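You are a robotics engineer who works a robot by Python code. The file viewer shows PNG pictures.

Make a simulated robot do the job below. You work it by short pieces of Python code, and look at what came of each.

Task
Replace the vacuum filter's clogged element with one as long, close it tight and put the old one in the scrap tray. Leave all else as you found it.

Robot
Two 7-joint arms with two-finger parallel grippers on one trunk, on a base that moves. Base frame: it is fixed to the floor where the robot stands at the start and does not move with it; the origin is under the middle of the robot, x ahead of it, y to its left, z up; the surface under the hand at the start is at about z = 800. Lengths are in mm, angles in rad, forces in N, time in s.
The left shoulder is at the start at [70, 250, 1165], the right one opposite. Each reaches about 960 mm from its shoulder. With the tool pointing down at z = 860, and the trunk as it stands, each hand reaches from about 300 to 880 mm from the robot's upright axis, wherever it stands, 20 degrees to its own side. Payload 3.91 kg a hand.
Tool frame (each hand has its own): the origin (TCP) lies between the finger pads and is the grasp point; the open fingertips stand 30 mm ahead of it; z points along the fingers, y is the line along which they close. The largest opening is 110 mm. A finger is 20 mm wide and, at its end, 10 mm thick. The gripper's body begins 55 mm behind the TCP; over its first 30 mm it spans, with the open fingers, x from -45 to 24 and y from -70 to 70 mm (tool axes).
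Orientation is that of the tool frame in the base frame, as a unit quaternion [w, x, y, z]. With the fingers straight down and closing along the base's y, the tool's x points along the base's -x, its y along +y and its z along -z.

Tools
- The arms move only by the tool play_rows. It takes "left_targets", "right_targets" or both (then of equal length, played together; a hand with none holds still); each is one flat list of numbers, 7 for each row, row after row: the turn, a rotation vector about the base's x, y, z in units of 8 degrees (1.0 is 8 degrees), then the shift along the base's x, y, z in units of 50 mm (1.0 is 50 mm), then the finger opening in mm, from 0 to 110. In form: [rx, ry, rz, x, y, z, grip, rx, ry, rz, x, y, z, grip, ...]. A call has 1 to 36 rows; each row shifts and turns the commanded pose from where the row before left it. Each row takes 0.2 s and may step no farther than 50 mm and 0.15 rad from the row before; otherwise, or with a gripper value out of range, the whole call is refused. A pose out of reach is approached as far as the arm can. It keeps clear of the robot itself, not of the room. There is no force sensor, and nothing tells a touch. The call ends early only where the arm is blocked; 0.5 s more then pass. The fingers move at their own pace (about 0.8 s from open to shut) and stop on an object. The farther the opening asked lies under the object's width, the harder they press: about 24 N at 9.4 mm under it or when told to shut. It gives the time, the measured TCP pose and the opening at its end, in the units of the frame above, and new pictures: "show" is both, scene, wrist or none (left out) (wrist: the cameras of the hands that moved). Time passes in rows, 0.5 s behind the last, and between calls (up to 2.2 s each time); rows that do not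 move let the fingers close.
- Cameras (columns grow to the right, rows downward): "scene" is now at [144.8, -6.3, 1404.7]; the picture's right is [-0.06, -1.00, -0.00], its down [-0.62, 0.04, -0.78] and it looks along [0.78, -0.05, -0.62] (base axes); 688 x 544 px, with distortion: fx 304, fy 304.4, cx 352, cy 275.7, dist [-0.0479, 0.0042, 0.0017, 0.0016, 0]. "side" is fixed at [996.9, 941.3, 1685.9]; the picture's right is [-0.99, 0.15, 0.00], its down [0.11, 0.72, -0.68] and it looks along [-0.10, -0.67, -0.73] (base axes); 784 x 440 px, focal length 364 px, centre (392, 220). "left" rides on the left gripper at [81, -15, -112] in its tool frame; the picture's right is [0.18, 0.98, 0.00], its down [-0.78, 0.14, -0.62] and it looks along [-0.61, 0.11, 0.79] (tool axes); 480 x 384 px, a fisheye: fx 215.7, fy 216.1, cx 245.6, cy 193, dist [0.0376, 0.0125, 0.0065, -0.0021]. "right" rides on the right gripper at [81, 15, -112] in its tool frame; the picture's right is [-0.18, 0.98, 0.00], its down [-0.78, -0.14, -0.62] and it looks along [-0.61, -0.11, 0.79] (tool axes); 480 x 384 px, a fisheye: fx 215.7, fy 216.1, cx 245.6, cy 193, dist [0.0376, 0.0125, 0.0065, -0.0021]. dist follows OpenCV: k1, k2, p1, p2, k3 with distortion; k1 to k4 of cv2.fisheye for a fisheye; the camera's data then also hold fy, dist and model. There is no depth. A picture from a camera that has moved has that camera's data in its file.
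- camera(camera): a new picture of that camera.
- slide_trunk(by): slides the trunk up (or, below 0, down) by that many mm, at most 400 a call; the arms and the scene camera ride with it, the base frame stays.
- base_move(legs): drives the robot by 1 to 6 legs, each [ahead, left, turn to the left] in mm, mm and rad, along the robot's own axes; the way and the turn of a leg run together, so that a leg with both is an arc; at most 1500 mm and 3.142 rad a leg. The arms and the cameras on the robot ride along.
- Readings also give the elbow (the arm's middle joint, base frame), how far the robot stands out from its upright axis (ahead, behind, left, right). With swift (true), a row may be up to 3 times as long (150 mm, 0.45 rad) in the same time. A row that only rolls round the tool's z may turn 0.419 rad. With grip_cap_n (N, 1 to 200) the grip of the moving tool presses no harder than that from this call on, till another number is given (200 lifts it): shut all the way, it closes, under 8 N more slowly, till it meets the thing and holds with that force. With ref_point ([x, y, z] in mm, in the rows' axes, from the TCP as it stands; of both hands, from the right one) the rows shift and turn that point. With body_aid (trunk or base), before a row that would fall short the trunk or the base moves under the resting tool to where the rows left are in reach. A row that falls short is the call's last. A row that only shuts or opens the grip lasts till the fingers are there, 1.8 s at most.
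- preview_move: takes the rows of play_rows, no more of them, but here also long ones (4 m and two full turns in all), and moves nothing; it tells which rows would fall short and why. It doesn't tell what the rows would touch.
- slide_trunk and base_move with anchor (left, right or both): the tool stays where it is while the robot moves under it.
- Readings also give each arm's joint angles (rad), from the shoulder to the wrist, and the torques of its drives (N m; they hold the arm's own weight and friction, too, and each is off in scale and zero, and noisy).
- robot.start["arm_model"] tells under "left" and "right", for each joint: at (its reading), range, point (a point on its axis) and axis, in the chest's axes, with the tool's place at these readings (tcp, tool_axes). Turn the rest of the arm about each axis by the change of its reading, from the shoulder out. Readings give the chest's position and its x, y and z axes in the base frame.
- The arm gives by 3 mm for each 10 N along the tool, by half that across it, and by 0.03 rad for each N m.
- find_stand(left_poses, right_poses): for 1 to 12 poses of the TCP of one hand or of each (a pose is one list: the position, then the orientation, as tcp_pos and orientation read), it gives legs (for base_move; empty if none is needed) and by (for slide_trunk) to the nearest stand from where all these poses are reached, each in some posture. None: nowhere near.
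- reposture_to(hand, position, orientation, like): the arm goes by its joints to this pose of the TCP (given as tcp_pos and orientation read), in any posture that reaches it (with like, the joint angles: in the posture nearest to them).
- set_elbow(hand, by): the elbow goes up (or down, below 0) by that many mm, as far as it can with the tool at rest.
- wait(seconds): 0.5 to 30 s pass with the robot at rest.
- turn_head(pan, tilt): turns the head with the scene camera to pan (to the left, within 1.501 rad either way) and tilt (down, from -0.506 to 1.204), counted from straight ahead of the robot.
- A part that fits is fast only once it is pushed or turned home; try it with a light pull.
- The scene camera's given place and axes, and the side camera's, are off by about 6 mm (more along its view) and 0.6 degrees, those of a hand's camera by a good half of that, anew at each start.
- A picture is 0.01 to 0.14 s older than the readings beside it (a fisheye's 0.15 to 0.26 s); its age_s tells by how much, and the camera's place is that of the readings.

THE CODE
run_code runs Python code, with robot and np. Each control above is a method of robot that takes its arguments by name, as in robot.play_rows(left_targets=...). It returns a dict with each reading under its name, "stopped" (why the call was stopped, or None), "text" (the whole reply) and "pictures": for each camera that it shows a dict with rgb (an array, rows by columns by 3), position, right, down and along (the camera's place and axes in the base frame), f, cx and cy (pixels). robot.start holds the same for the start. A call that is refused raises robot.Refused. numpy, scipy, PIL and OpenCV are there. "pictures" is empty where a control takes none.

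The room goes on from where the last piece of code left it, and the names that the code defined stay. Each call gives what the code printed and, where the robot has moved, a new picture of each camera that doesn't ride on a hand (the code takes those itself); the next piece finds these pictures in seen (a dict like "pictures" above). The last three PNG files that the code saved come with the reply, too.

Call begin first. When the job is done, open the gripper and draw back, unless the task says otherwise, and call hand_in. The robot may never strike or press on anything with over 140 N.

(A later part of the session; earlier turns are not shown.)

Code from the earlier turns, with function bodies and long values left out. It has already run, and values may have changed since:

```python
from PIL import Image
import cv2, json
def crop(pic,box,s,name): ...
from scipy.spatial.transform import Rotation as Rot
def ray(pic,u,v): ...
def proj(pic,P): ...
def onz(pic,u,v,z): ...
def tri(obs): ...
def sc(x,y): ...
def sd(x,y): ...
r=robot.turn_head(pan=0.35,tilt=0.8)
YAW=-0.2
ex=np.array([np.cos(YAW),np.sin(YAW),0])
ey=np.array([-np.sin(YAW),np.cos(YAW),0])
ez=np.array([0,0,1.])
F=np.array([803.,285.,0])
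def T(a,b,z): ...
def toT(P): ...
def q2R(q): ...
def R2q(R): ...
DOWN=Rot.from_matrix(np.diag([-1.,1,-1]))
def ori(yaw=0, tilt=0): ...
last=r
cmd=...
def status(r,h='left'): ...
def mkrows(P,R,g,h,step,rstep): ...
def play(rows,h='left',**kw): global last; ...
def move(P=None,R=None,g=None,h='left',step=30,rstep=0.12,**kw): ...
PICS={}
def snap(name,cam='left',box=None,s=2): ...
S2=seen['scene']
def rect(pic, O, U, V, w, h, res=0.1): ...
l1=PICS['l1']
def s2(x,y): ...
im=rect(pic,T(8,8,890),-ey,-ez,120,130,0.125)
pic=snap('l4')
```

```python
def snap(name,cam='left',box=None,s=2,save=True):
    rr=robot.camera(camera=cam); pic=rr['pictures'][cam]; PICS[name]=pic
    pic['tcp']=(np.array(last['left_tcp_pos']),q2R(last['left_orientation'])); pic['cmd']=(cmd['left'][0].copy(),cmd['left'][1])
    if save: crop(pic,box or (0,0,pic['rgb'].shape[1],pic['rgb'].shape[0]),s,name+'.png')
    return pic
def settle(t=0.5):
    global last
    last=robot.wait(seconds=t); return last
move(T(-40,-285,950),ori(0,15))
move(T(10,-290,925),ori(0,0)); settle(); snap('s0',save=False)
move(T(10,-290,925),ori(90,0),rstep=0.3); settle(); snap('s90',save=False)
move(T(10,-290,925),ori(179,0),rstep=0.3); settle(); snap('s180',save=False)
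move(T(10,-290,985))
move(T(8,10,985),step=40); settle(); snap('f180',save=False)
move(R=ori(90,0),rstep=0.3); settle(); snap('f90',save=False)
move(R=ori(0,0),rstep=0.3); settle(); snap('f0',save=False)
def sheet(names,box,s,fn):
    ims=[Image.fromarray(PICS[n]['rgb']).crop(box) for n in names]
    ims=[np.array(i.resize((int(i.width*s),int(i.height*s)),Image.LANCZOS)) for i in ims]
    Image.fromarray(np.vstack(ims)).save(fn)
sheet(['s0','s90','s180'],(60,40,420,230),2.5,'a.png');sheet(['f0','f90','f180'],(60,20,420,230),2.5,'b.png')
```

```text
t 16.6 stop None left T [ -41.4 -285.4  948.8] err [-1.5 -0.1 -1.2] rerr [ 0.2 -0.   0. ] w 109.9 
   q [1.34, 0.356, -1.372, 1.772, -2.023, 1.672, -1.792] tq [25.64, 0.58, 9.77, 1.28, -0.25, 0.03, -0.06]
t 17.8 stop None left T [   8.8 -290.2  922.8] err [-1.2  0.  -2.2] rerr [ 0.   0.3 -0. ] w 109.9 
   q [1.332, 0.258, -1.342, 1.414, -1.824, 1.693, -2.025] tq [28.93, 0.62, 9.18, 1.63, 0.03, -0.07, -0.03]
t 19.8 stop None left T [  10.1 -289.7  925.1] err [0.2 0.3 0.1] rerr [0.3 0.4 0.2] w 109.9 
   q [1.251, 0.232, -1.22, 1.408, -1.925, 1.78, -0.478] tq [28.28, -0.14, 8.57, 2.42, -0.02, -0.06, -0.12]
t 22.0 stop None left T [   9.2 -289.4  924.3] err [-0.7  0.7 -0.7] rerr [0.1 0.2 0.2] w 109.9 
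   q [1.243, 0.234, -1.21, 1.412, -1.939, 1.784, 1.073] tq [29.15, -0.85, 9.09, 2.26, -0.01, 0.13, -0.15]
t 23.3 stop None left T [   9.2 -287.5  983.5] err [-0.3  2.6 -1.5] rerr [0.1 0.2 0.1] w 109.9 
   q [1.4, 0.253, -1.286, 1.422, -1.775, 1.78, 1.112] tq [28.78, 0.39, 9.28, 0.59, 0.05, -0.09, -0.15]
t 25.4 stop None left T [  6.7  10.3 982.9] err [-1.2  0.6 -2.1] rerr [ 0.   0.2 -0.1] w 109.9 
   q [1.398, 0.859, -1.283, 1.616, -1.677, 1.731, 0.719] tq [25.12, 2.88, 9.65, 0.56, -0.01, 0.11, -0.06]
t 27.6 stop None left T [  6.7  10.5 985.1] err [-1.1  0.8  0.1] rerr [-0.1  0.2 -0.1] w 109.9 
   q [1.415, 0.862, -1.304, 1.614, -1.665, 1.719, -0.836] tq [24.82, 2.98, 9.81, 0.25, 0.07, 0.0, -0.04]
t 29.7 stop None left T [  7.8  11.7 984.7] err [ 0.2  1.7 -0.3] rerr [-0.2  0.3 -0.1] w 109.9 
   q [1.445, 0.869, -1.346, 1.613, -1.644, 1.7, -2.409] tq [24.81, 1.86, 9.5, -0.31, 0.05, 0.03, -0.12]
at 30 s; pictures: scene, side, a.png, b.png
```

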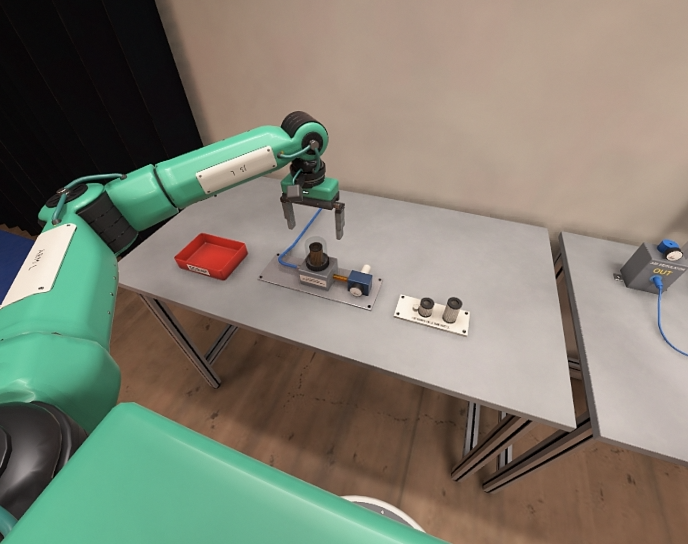

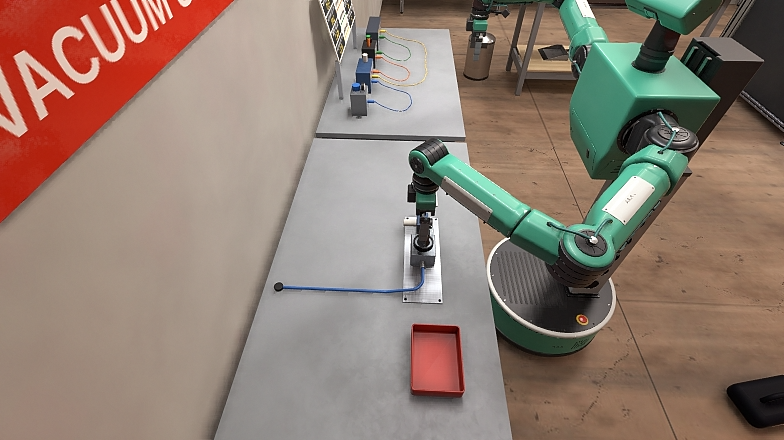

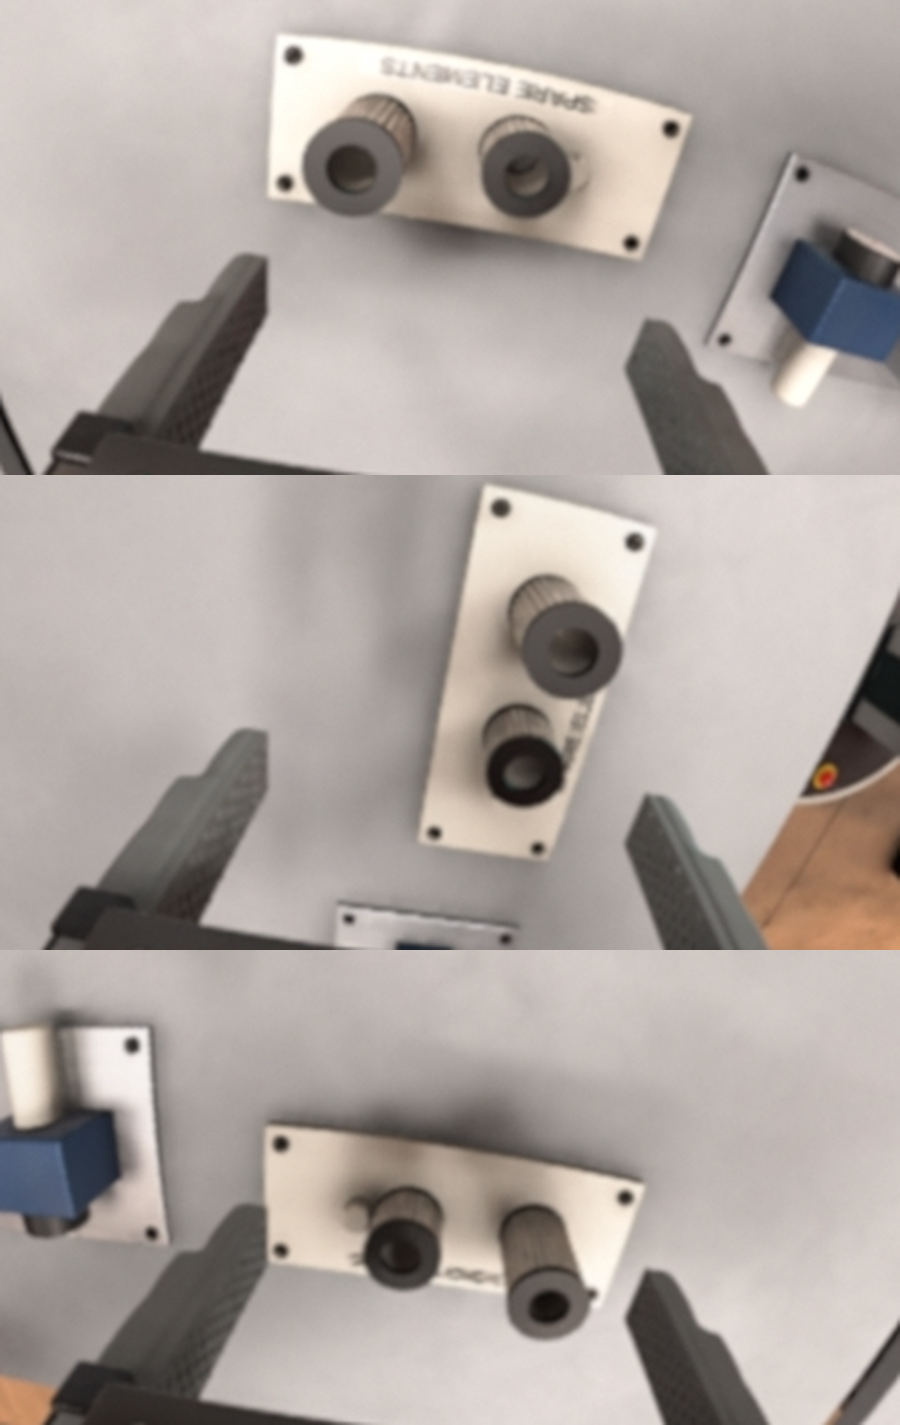

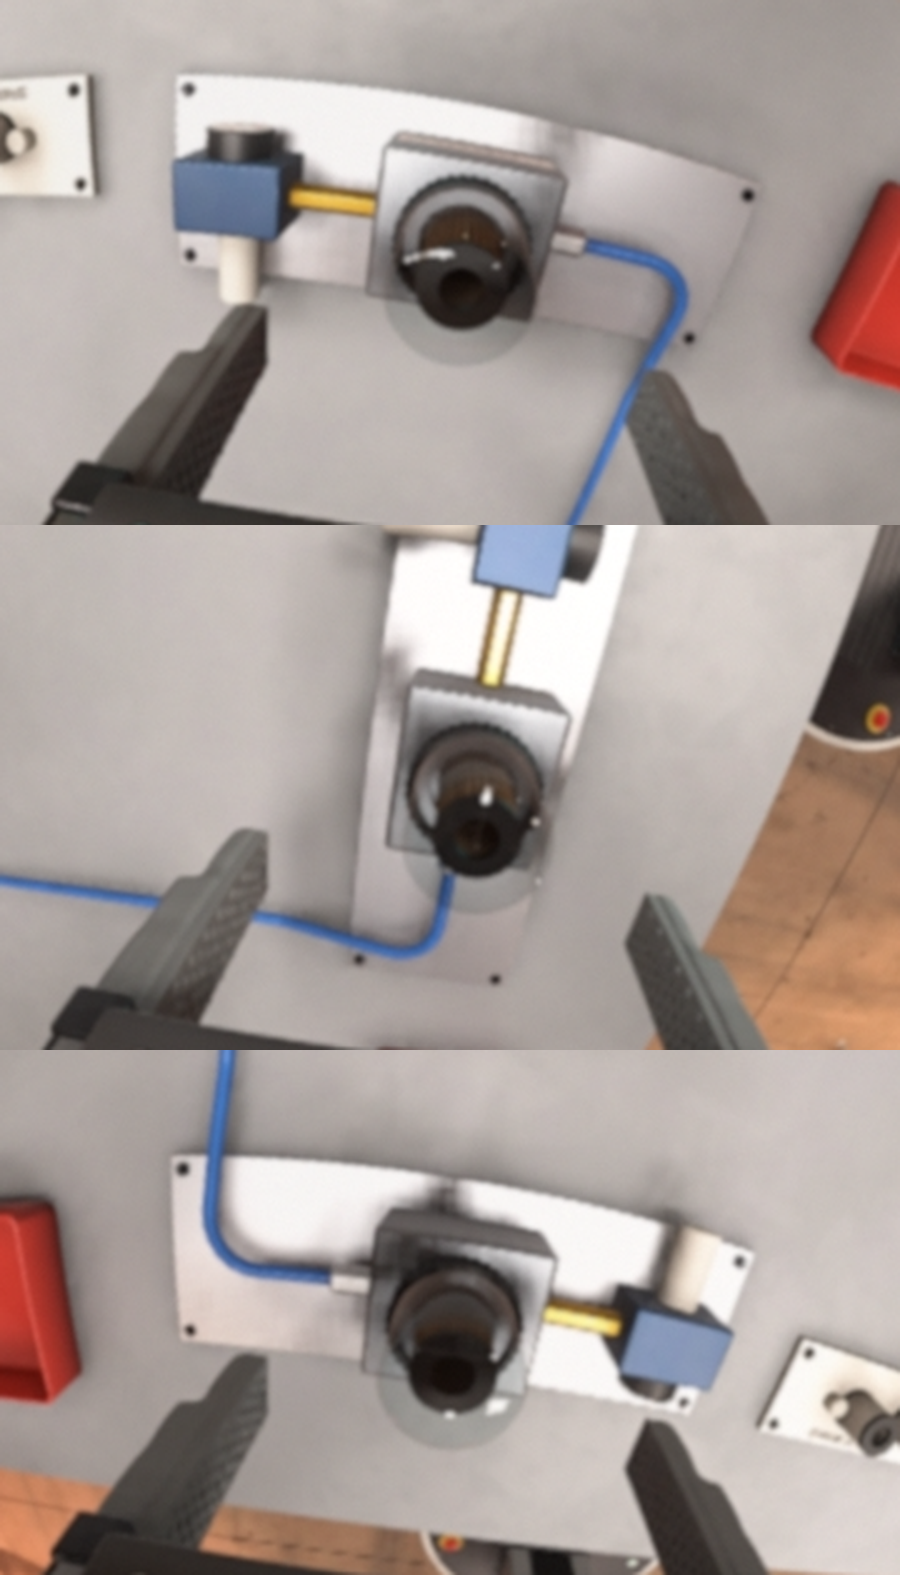

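```python
from scipy.optimize import least_squares
def S_(k,x,y): return (x/2.5+60-.5,(y-475*k)/2.5+40-.5)
def F_(k,x,y): return (x/2.5+60-.5,(y-525*k)/2.5+20-.5)
def H_(x,y): return (x/2-.5,y/2-.5)
OBS={'s0':dict(E=S_(0,293,55),Fs=S_(0,671,129),G=S_(0,285,183),H=S_(0,631,243),A=S_(0,802,174),C=S_(0,724,340),LT=S_(0,352,166),ST=S_(0,526,174)),
's90':dict(G=S_(1,501,508),E=S_(1,635,542),H=S_(1,434,833),Fs=S_(1,538,848),C=S_(1,349,918),A=S_(1,505,939),LT=S_(1,573,650),ST=S_(1,524,771)),
's180':dict(H=S_(2,281,1143),Fs=S_(2,281,1251),G=S_(2,625,1197),C=S_(2,132,1045),A=S_(2,152,1233),LT=S_(2,548,1304),ST=S_(2,402,1254)),
'f0':dict(A=F_(0,188,89),C=F_(0,190,255),B=F_(0,748,195),D=F_(0,689,338),Fs=F_(0,74,90),H=F_(0,80,184),OT=F_(0,460,287)),
'f90':dict(D=F_(1,359,959),B=F_(1,495,979),OT=F_(1,480,836)),
'f180':dict(D=F_(2,183,1169),B=F_(2,189,1330),C=F_(2,739,1261),A=F_(2,684,1402),H=F_(2,809,1352),Fs=F_(2,774,1423),OT=F_(2,452,1376)),
'l1':dict(A=H_(199,276),B=H_(763,366),Fs=H_(96,271),H=H_(139,325)),
'l2':dict(A=H_(171,244),B=H_(805,351),D=H_(704,375),Fs=H_(62,243)),
'l3':dict(A=H_(244,122),B=H_(757,218),Fs=H_(142,127),H=H_(178,184),OT=H_(482,372)),
'l4':dict(E=H_(315,194),Fs=H_(651,252),G=H_(334,259),H=H_(607,303),A=H_(765,283),C=H_(677,346),LT=H_(375,344),ST=H_(509,318))}
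def refine(pic,u,v,r=3.5):
    g=pic['rgb'].astype(float).mean(2)
    for it in range(4):
        Y,X=np.mgrid[int(v)-6:int(v)+8,int(u)-6:int(u)+8]
        d=np.hypot(X-u,Y-v);G=g[Y,X]
        thr=(np.median(G[(d>r)&(d<r+2)])+G[d<r].min())/2
        w=np.clip(thr-G,0,None)*(d<r+1)
        u,v=(w*X).sum()/w.sum(),(w*Y).sum()/w.sum()
    return u,v
for n,o in OBS.items():
    for k in o:
        if k not in('LT','ST','OT'):
            q=refine(PICS[n],*o[k]); 
            if np.hypot(q[0]-o[k][0],q[1]-o[k][1])<1.2: o[k]=q
            else: print('far',n,k,q,o[k])
names=sorted({k for o in OBS.values() for k in o})
X0={k:tri([(PICS[n],*o[k]) for n,o in OBS.items() if k in o])[0] for k in names}
def adj(pic,c,dp=np.zeros(3),dr=np.zeros(3)):
    M=np.stack([pic['right'],pic['down'],pic['along']],1)
    M2=Rot.from_rotvec(dr).as_matrix()@M@Rot.from_rotvec(c[3:6]).as_matrix()
    q=dict(pic);q['position']=pic['position']+M@c[:3]+dp;q['right'],q['down'],q['along']=M2.T
    return q
vn=list(OBS)
def res(x):
    c=x[:6];out=[c[:3]/4*.3,c[3:]/.006*.3]
    X={k:x[6+3*i:9+3*i] for i,k in enumerate(names)};b=6+3*len(names)
    for j,n in enumerate(vn):
        e=x[b+6*j:b+6*j+6];q=adj(PICS[n],c,e[:3],e[3:]);out+= [e[:3]/.6*.3,e[3:]/.002*.3]
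        ks=list(OBS[n]);out.append(((proj(q,[X[k] for k in ks])-np.array([OBS[n][k] for k in ks]))*np.array([[.5] if k[-1]=='T' else [1] for k in ks])).ravel())
    return np.concatenate(out)
x0=np.concatenate([np.zeros(6)]+[X0[k] for k in names]+[np.zeros(6*len(vn))])
sol=least_squares(res,x0,x_scale='jac');CAL=sol.x[:6]
print('cal',CAL[:3],np.degrees(CAL[3:]),'rms',np.sqrt(np.mean(sol.fun**2)))
PT={k:sol.x[6+3*i:9+3*i] for i,k in enumerate(names)}
for k in names: print(k,toT(X0[k]),toT(PT[k]))
EV={n:sol.x[6+3*len(names)+6*j:][:6] for j,n in enumerate(vn)}
for n in vn: print(n,EV[n][:3],np.degrees(EV[n][3:]))
def cp(n):
    e=EV.get(n,np.zeros(6)); return adj(PICS[n],CAL,e[:3],e[3:])
```

```text
cal [ 2.007 -1.971  6.381] [-0.114  0.403 -0.084] rms 0.10787756390196815
A [ -49.2 -141.   809.6] [ -47.5 -139.1  806.6]
B [-45.1 168.  806.6] [-46.7 164.9 807.1]
C [  47.7 -139.9  809.6] [  46.5 -139.4  806.4]
D [ 51.  167.2 807.1] [ 47.3 164.6 806.9]
E [ -48.6 -368.2  807.7] [ -48.2 -363.9  808.1]
Fs [ -50.1 -212.3  811.4] [ -47.7 -210.   808.5]
G [   6.5 -367.5  807.6] [   5.8 -364.3  808.1]
H [   5.3 -212.7  811.8] [   6.3 -210.3  808.5]
LT [ -21.2 -329.2  864.9] [ -21.3 -327.3  863.6]
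OT [  0.5  11.6 917.7] [ -0.8  12.4 916.3]
ST [ -20.9 -270.2  842.4] [ -21.9 -270.   841.7]
s0 [ 0.19  -0.048  0.459] [ 0.005 -0.016 -0.07 ]
s90 [-0.05   0.227 -0.021] [0.016 0.013 0.048]
s180 [-0.274  0.291  0.098] [ 0.056  0.034 -0.021]
f0 [ 0.102  0.301 -0.028] [ 0.031 -0.058  0.03 ]
f90 [-0.317 -0.231 -0.234] [-0.057  0.075  0.057]
f180 [ 0.222 -0.086  0.298] [ 0.015 -0.004 -0.023]
l1 [-0.266  0.145 -0.087] [0.04  0.027 0.016]
l2 [ 0.487 -0.059  0.043] [-0.016 -0.024 -0.014]
l3 [-0.004 -0.042 -0.094] [ 0.01   0.007 -0.026]
l4 [-0.09  -0.498 -0.434] [-0.055  0.04   0.007]
at 30 s; pictures: none, as the robot has not moved
```

```python
FC=np.array([-0.2,12.7]); LC=np.array([-21.2,-327.2])
def overlay(pic,circles,center,half=60,s=7,pts=()):
    u,v=proj(pic,center)[0];x0,y0=int(u-half),int(v-half)
    im=np.array(Image.fromarray(pic['rgb']).crop((x0,y0,x0+2*half,y0+2*half)).resize((2*half*s,2*half*s),Image.BICUBIC))
    im=(255*(im/255.)**0.7).astype(np.uint8)
    th=np.linspace(0,2*np.pi,48,endpoint=False)
    for (a,b,z,r_,col) in circles:
        P=np.array([T(a+r_*np.cos(t),b+r_*np.sin(t),z) for t in th])
        for q in (proj(pic,P)-[x0,y0]+.5)*s: cv2.circle(im,(int(q[0]),int(q[1])),1,col,-1)
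    for P in pts:
        q=(proj(pic,P)[0]-[x0,y0]+.5)*s; cv2.drawMarker(im,(int(q[0]),int(q[1])),(255,0,255),cv2.MARKER_CROSS,10,1)
    return im[::-1,::-1]
RED=(255,0,0);GRN=(0,255,0);BLU=(0,120,255);YEL=(255,255,0)
cs=[(*FC,916.3,15,GRN),(*FC,858,29,RED),(*FC,874,29,RED),(*FC,930,25,BLU)]
pts=[T(FC[0]+a*35,FC[1]+b*38,856) for a in(-1,1) for b in (-1,1)]
Image.fromarray(np.hstack([overlay(cp('l3'),cs,T(*FC,885),55,7,pts),overlay(cp('f0'),cs,T(*FC,885),55,7,pts)])).save('a.png')
Image.fromarray(np.hstack([overlay(cp('l2'),cs,T(*FC,855),55,7,pts),overlay(cp('l4'),cs,T(*FC,885),35,11,pts)])).save('b.png')
cs=[(*LC,863.6,15,GRN),(*LC,807.6,15,RED),(*LC,863.6,7.5,GRN),(-21.9,-270,841.7,15,GRN),(-21.9,-270,807.6,15,RED),(-21,-247.1,820,6,YEL)]
Image.fromarray(np.hstack([overlay(cp('l4'),cs,T(-21,-290,835),64,6),overlay(cp('s0'),cs,T(-21,-290,835),64,6)])).save('c.png')
```

```text
at 30 s; pictures: a.png, b.png, c.png
```

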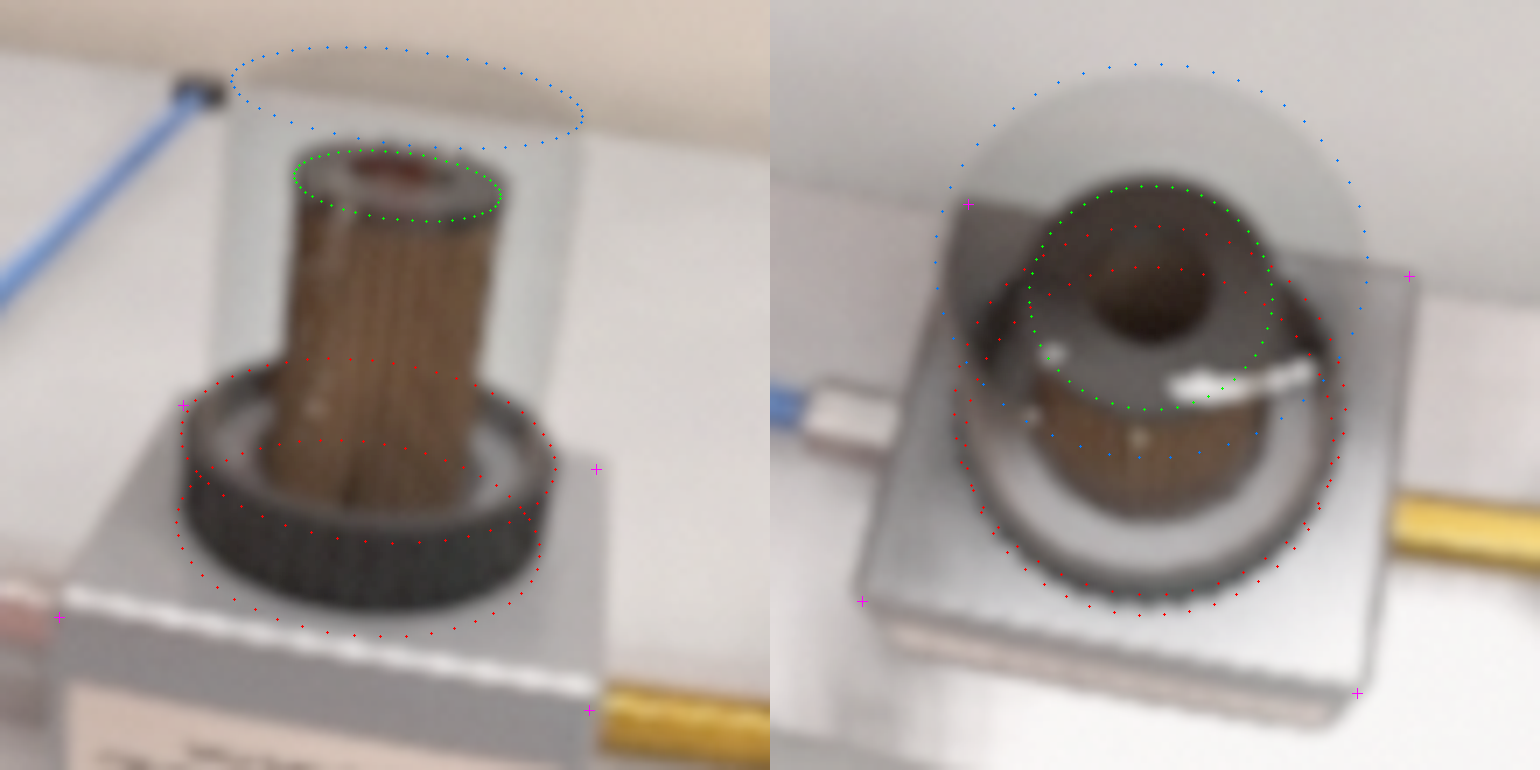

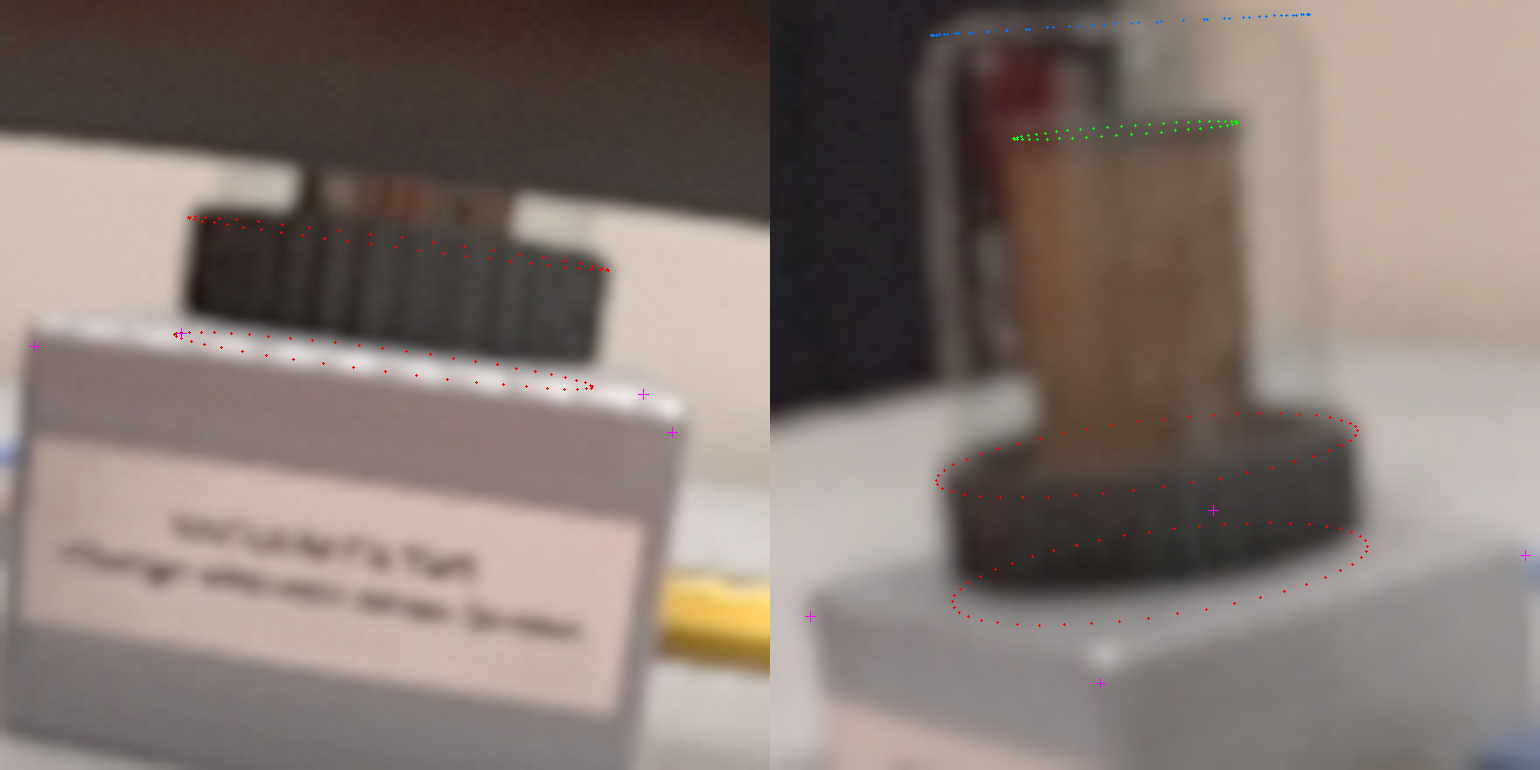

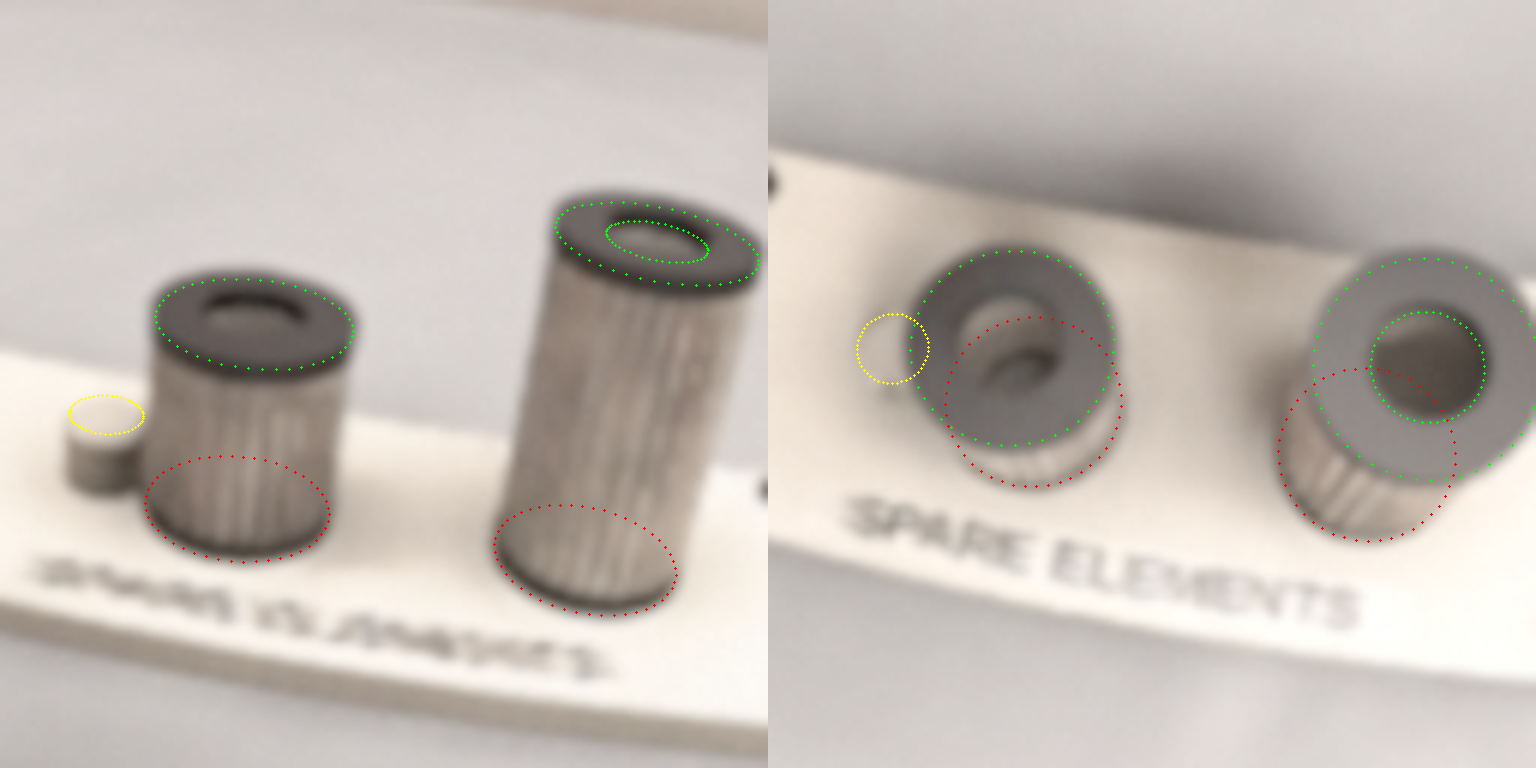

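```python
def yawto(deg,dz=0,step=10,g=None,**kw):
    global curyaw
    n=int(max(1,np.ceil(abs(deg-curyaw)/step)))
    g=cmd['left'][2] if g is None else g
    rows=[[0,0,(deg-curyaw)/n/8,0,0,dz/n/50,g]]*n
    curyaw=deg
    return play(rows,**kw)
curyaw=0
move(T(*FC,975),g=85)
yawto(-20)
move(T(*FC,920),step=15); status(settle(1))
move(T(*FC,896),step=8); status(settle(1))
snap('g0')
```

```text
t 30.9 stop None left T [ -1.3  12.9 974.6] err [-1.   0.4 -0.4] rerr [-0.2  0.3 -0. ] w 85.0 
   q [1.428, 0.887, -1.349, 1.642, -1.651, 1.684, -2.395] tq [23.87, 2.41, 9.48, -0.53, 0.16, 0.09, -0.11]
t 31.7 stop None left T [ -1.7  13.2 975. ] err [-1.3  0.8  0. ] rerr [-0.  -0.  -0.2] w 85.0 
   q [1.429, 0.89, -1.353, 1.646, -1.653, 1.682, -2.747] tq [24.36, 3.46, 9.93, 0.43, 0.11, 0.12, 0.0]
t 32.9 stop None left T [ -1.5  14.9 918.7] err [-0.8  2.4 -1.3] rerr [-0. -0. -0.] w 85.0 
   q [1.349, 0.89, -1.381, 1.641, -1.71, 1.593, -2.749] tq [23.99, 3.95, 9.66, 0.8, -0.06, -0.05, -0.12]
t 33.9 stop None left T [ -1.6  14.9 919.2] err [-0.9  2.4 -0.8] rerr [-0. -0. -0.] w 85.0 
   q [1.349, 0.89, -1.381, 1.642, -1.71, 1.593, -2.749] tq [23.78, 3.55, 9.77, 0.46, 0.08, 0.02, -0.06]
t 34.9 stop None left T [ -1.5  14.3 896.1] err [-0.9  1.8  0.1] rerr [-0.  -0.1 -0. ] w 85.0 
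   q [1.332, 0.887, -1.419, 1.632, -1.726, 1.543, -2.751] tq [23.67, 4.15, 9.54, 0.93, -0.01, 0.05, -0.02]
t 35.9 stop None left T [ -1.6  14.3 896.3] err [-1.   1.8  0.3] rerr [-0.  -0.1 -0. ] w 85.0 
   q [1.332, 0.887, -1.417, 1.632, -1.724, 1.543, -2.751] tq [23.8, 3.41, 9.57, 0.33, 0.02, 0.03, -0.08]
at 36 s; pictures: scene, side, g0.png
```

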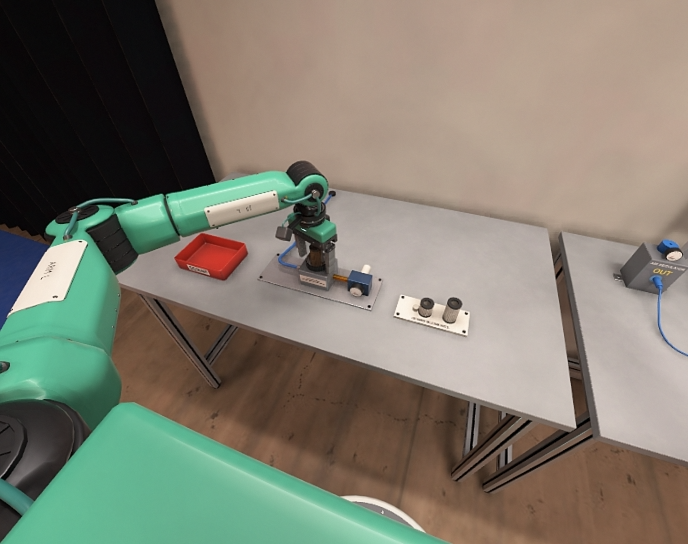

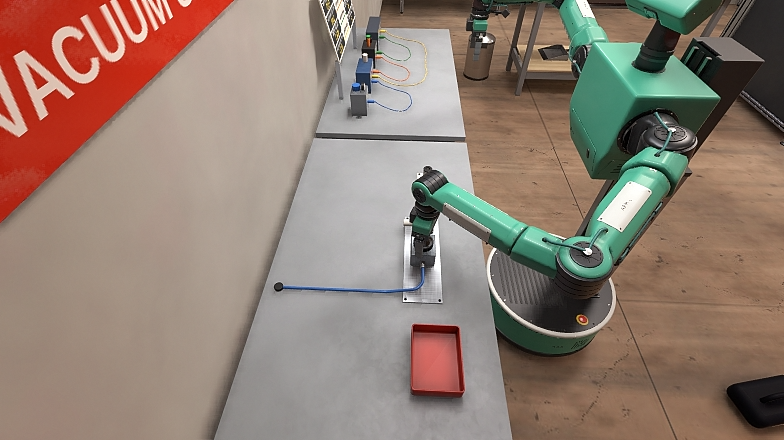

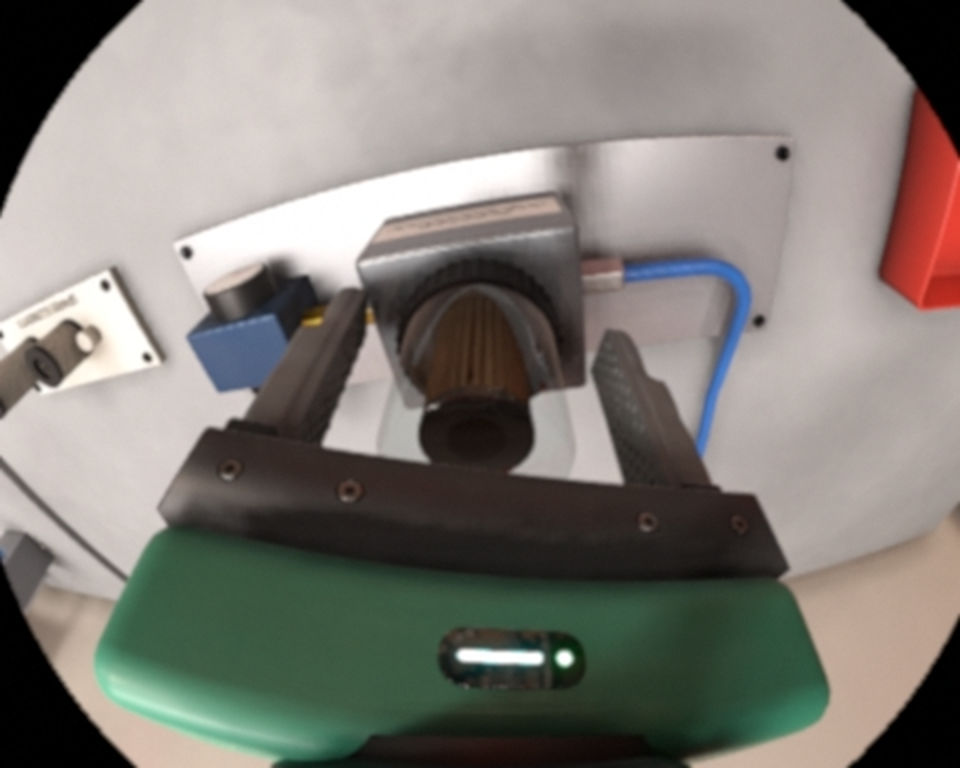

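```python
def locate(n,keys=('A','B','C','D','E','Fs','G','H'),verbose=True):
    pic=PICS[n];q=adj(pic,CAL);g=pic['rgb'].astype(float).mean(2);ob={}
    for k in keys:
        u,v=proj(q,PT[k])[0]
        if not(10<u<468 and 10<v<215): continue
        Y,X=np.mgrid[int(v)-7:int(v)+9,int(u)-7:int(u)+9];d=np.hypot(X-u,Y-v);G=g[Y,X]
        ring=G[(d>5)&(d<6.5)]
        if np.percentile(ring,8)-G[d<3].min()<45: continue
        try: w=refine(pic,u,v)
        except Exception: continue
        if np.hypot(w[0]-u,w[1]-v)<3: ob[k]=w
    if len(ob)<2: print('few',ob); return None
    f=lambda e: np.concatenate([e[:3]/1.0*.2,e[3:]/.002*.2,(proj(adj(pic,CAL,e[:3],e[3:]),[PT[k] for k in ob])-np.array(list(ob.values()))).ravel()])
    s=least_squares(f,np.zeros(6),loss='soft_l1',f_scale=.3);e=s.x;EV[n]=e
    tcp=pic['tcp'][0];t2=pic['position']+e[:3]+Rot.from_rotvec(e[3:]).apply(tcp-pic['position'])
    if verbose: print(n,list(ob),'res',np.abs(s.fun[6:]).max().round(2),'read',toT(tcp),'vision',toT(t2),'dr',np.degrees(e[3:]).round(2))
    return t2
t2=locate('g0')
def nudge(target,meas=None,axes=(1,1,1)):
    meas=np.array(last['left_tcp_pos']) if meas is None else meas
    move(cmd['left'][0]+(target-meas)*np.array(axes)); status(settle())
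nudge(T(*FC,895),t2)
snap('g1',save=False);locate('g1')
move(g=0); status(settle()); snap('g2'); locate('g2')
```

```text
g0 ['A', 'B', 'D'] res 0.08 read [ -1.6  14.3 896.3] vision [ -2.1  14.7 895.8] dr [0.04 0.   0.04]
t 36.4 stop None left T [ -0.9  12.4 895.1] err [-2.1  2.2 -0.1] rerr [-0. -0. -0.] w 85.0 
   q [1.333, 0.88, -1.417, 1.627, -1.726, 1.545, -2.749] tq [24.26, 3.35, 9.77, 0.35, -0.02, 0.12, -0.07]
t 36.9 stop None left T [ -0.9  12.5 895.2] err [-2.1  2.3 -0. ] rerr [-0.  -0.1 -0. ] w 85.0 
   q [1.333, 0.881, -1.417, 1.627, -1.726, 1.545, -2.749] tq [24.25, 4.33, 9.84, 0.5, 0.04, 0.07, -0.08]
g1 ['A', 'B', 'D'] res 0.05 read [ -0.9  12.5 895.2] vision [ -0.3  12.8 894.2] dr [ 0.04 -0.02 -0.07]
t 37.9 stop None left T [ -0.6  10.9 893.8] err [-2.1  0.7 -1.4] rerr [-0. -0.  0.] w 57.4 
   q [1.332, 0.88, -1.419, 1.627, -1.728, 1.545, -2.747] tq [23.91, 3.87, 9.44, 0.9, 0.17, 0.29, -0.2]
t 38.4 stop None left T [ -0.6  10.9 893.8] err [-2.1  0.7 -1.4] rerr [-0. -0.  0.] w 57.4 
   q [1.332, 0.88, -1.419, 1.627, -1.728, 1.545, -2.747] tq [24.08, 3.94, 9.86, 0.72, 0.23, 0.28, -0.07]
g2 ['A', 'B', 'C', 'D'] res 0.07 read [ -0.6  10.9 893.8] vision [ -0.3  11.3 893.1] dr [ 0.02 -0.02  0.03]
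at 38 s; pictures: scene, side, g2.png
```

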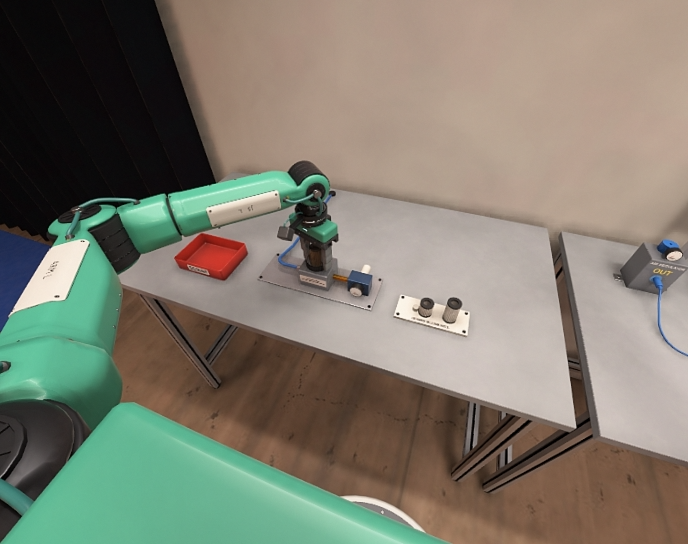

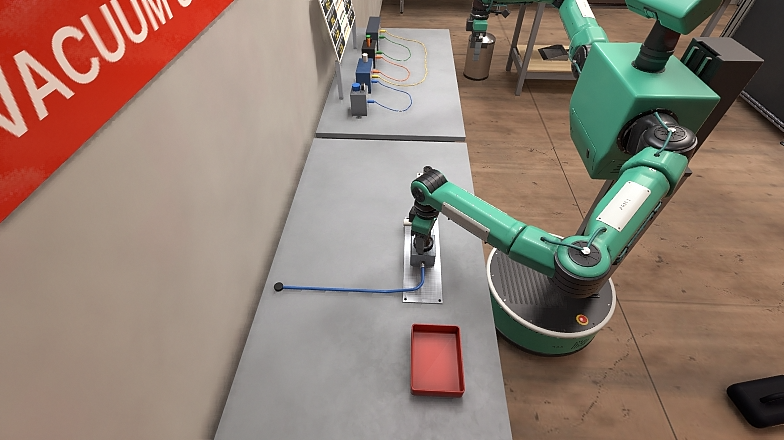

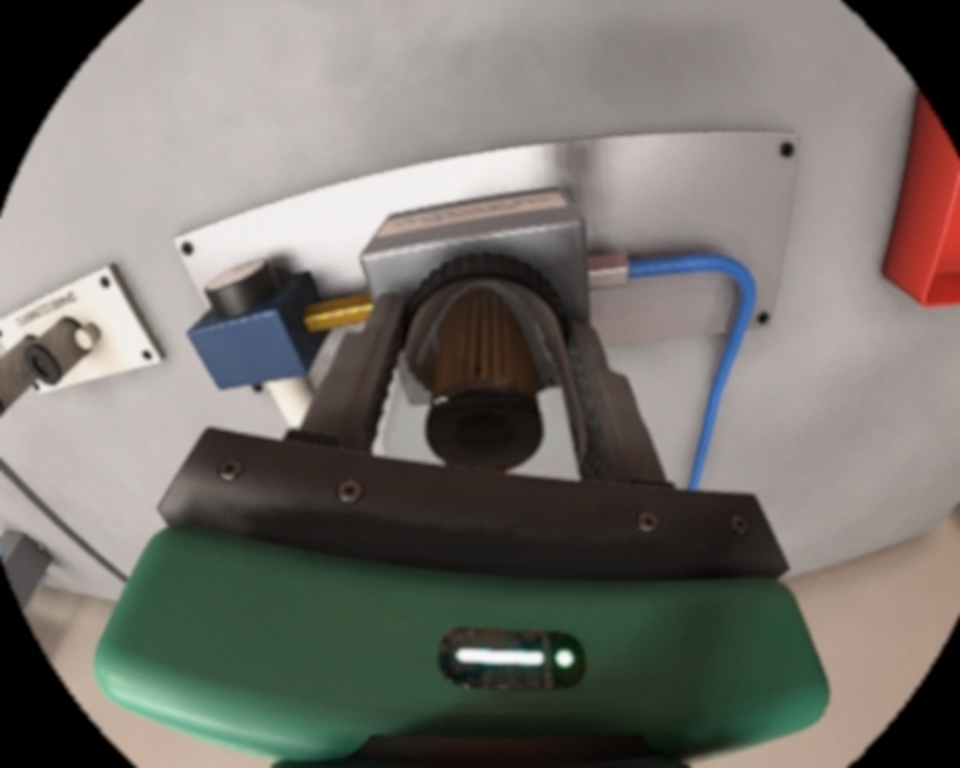

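```python
P_grasp=cmd['left'][0].copy()
for y in (-17,-14,-10,0,10):
    yawto(y,step=3)
snap('u1'); locate('u1')
```

```text
t 39.0 stop None left T [ -0.6  10.9 893.8] err [-2.1  0.7 -1.4] rerr [ 0.1  0.1 -0.7] w 57.4 
   q [1.332, 0.878, -1.417, 1.625, -1.728, 1.548, -2.707] tq [24.02, 1.91, 10.36, 0.69, 0.44, -0.12, 0.25]
t 39.4 stop None left T [ -0.2  10.8 893.9] err [-1.8  0.5 -1.3] rerr [ 0.3  0.2 -0.7] w 57.4 
   q [1.33, 0.874, -1.415, 1.62, -1.728, 1.552, -2.656] tq [24.3, 2.44, 10.6, 0.28, 0.13, -0.51, 0.3]
t 40.1 stop None left T [  0.9  11.2 894. ] err [-0.6  0.7 -1.2] rerr [ 0.2  0.3 -0.6] w 56.8 
   q [1.328, 0.874, -1.41, 1.618, -1.728, 1.552, -2.588] tq [24.73, 2.86, 10.82, 0.08, -0.06, -0.36, 0.19]
t 41.2 stop None left T [  0.9  11.3 894.1] err [-0.6  0.8 -1.1] rerr [ 0.1 -0.  -0.2] w 56.6 
   q [1.321, 0.876, -1.401, 1.62, -1.733, 1.555, -2.407] tq [24.17, 5.05, 10.32, -0.07, -0.56, -0.3, 0.13]
t 42.2 stop None left T [  1.   11.4 894.1] err [-0.5  0.9 -1.1] rerr [ 0.1  0.1 -0. ] w 56.6 
   q [1.314, 0.874, -1.391, 1.618, -1.735, 1.56, -2.232] tq [24.94, 4.21, 10.63, -0.3, -0.65, -0.2, -0.03]
u1 ['A', 'C', 'D'] res 0.26 read [  1.   11.4 894.1] vision [  1.4  11.8 894.8] dr [ 0.11 -0.06 -1.07]
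at 42 s; pictures: scene, side, u1.png
```

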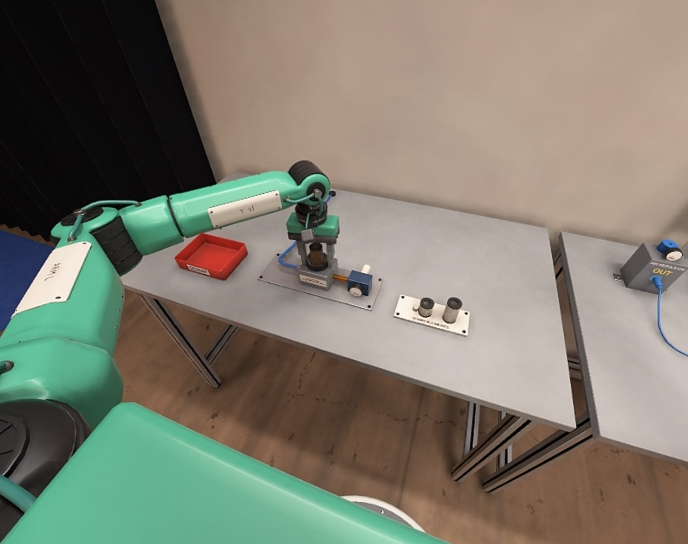

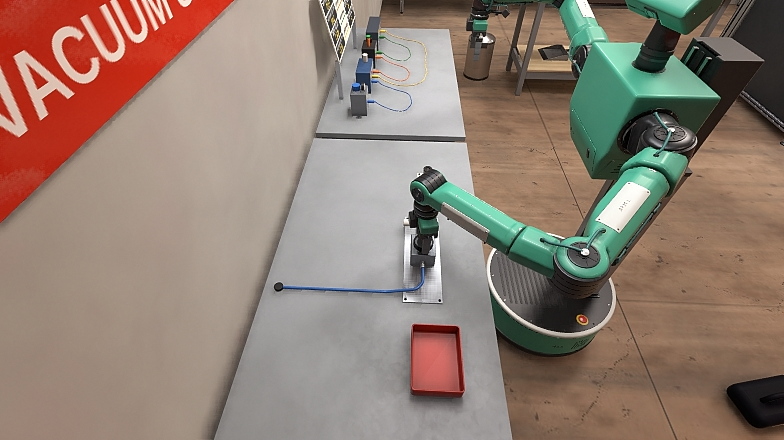

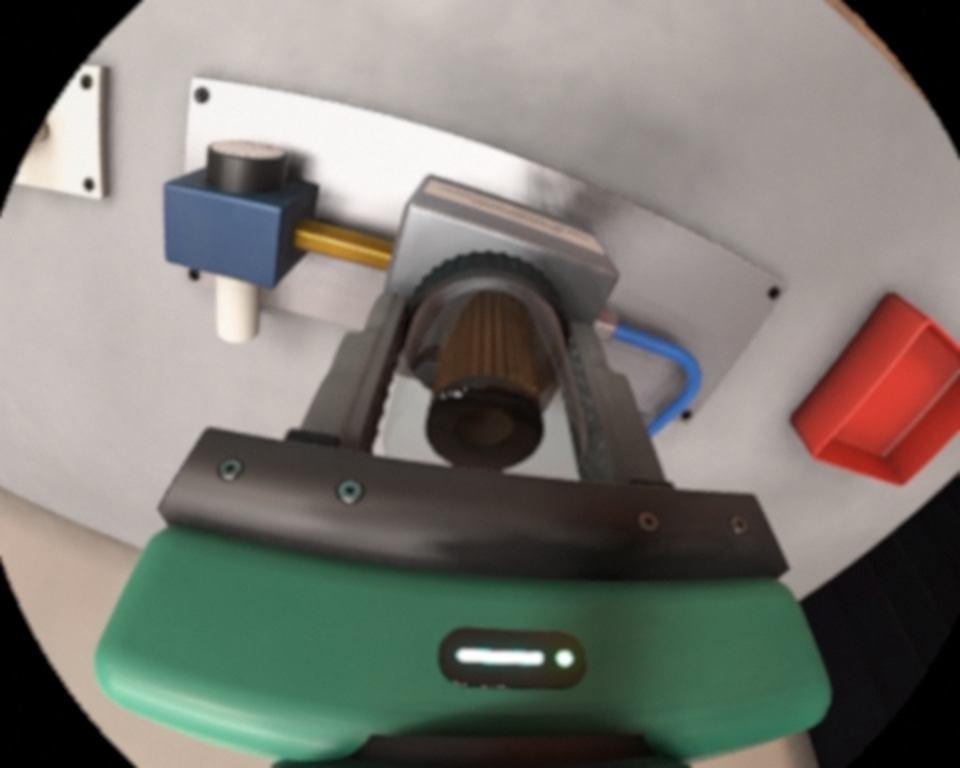

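```python
for y in (40,70,100,130,160):
    yawto(y,dz=0.2,step=6)
settle();snap('u2'); locate('u2')
```

```text
t 43.6 stop None left T [  0.9  11.6 894.3] err [-0.5  1.1 -1.1] rerr [-0.1  0.2  0.1] w 56.5 
   q [1.295, 0.871, -1.363, 1.618, -1.745, 1.574, -1.71] tq [25.28, 2.63, 11.4, -0.42, -0.36, -0.6, -0.04]
t 44.9 stop None left T [  0.3  11.9 895.8] err [-1.   1.5  0.2] rerr [-0.1  0.2  0.1] w 56.5 
   q [1.272, 0.869, -1.332, 1.618, -1.758, 1.587, -1.189] tq [25.19, 3.62, 11.18, 0.47, -0.6, -0.64, -0.06]
t 46.2 stop None left T [  0.   11.9 895.9] err [-1.3  1.6  0.1] rerr [-0.2  0.1 -0.2] w 56.5 
   q [1.251, 0.867, -1.3, 1.62, -1.772, 1.599, -0.672] tq [23.62, 3.11, 10.18, 0.85, -0.48, -0.75, -0.07]
t 47.5 stop None left T [ -0.2  11.9 896.1] err [-1.5  1.6  0.1] rerr [-0.1 -0.1  0. ] w 56.5 
   q [1.251, 0.867, -1.297, 1.623, -1.773, 1.604, -0.143] tq [24.18, 2.72, 10.25, 0.54, -0.45, -0.76, -0.04]
t 48.8 stop None left T [  0.9  12.5 894.5] err [-0.3  2.  -1.7] rerr [-0.1  0.1  0.1] w 56.5 
   q [1.23, 0.862, -1.264, 1.623, -1.789, 1.625, 0.379] tq [24.78, 3.46, 10.53, 0.08, -0.61, -0.74, -0.02]
u2 ['B', 'C', 'D', 'H'] res 0.14 read [  0.9  12.5 894.5] vision [  1.3  14.2 894.8] dr [0.15 0.   0.01]
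at 49 s; pictures: scene, side, u2.png
```

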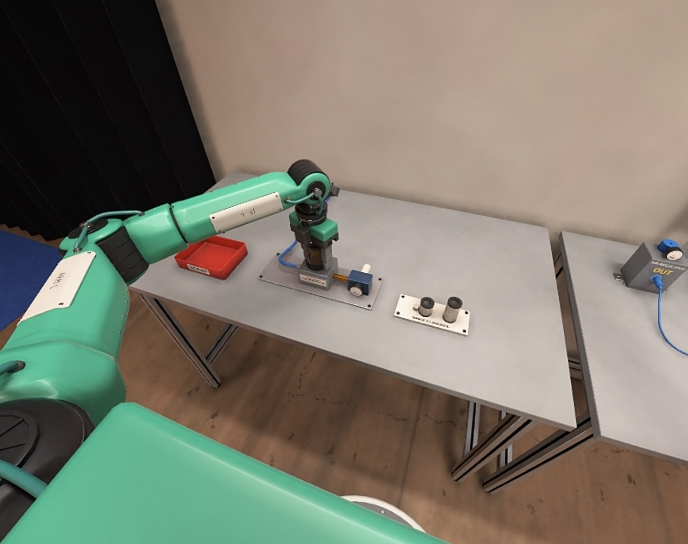

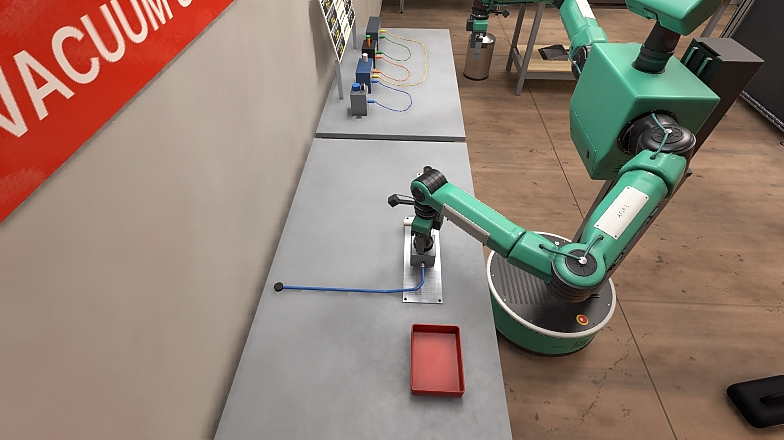

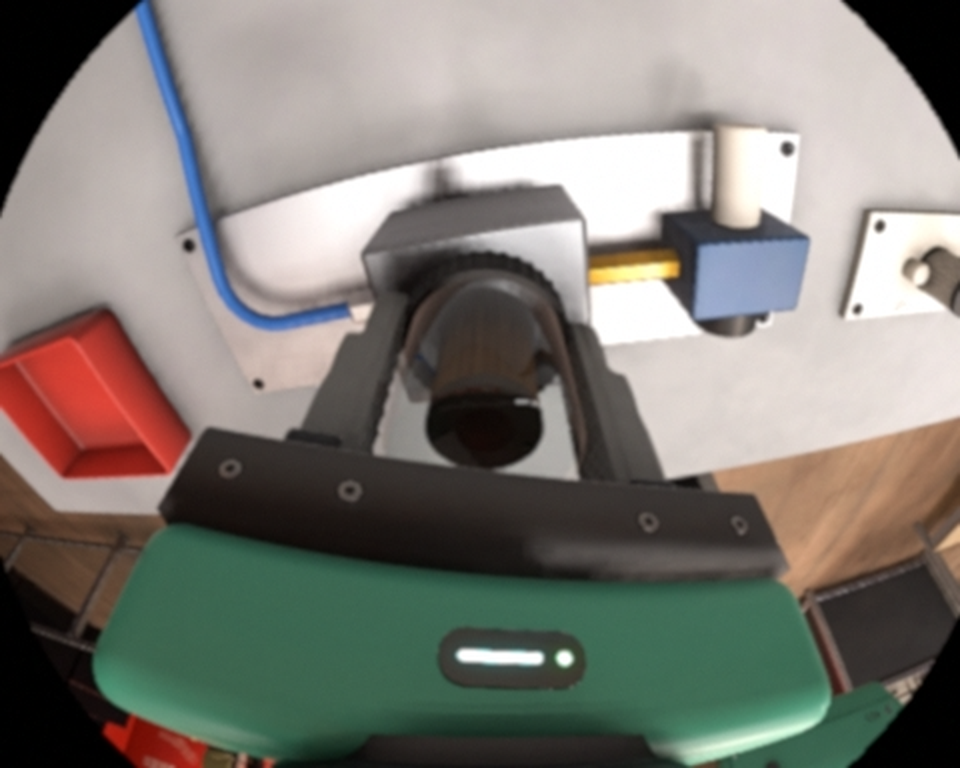

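```python
move(cmd['left'][0]+[0,0,2.5]); status(settle()); snap('u3',save=False); locate('u3')
```

```text
t 49.6 stop None left T [  0.9  12.5 894.5] err [-0.3  2.  -4.2] rerr [-0.1  0.1  0.2] w 56.5 
   q [1.23, 0.862, -1.264, 1.623, -1.789, 1.627, 0.38] tq [27.32, 4.72, 11.95, 1.03, -0.49, -0.68, 0.01]
t 50.1 stop None left T [  0.9  12.5 894.5] err [-0.3  2.  -4.2] rerr [0.  0.1 0.2] w 56.5 
   q [1.23, 0.862, -1.264, 1.623, -1.789, 1.627, 0.38] tq [26.95, 3.68, 11.49, 0.52, -0.53, -0.75, -0.04]
u3 ['B', 'C', 'D', 'H'] res 0.07 read [  0.9  12.5 894.5] vision [  1.3  14.3 894.8] dr [ 0.13 -0.02  0.01]
at 50 s; pictures: scene, side
```

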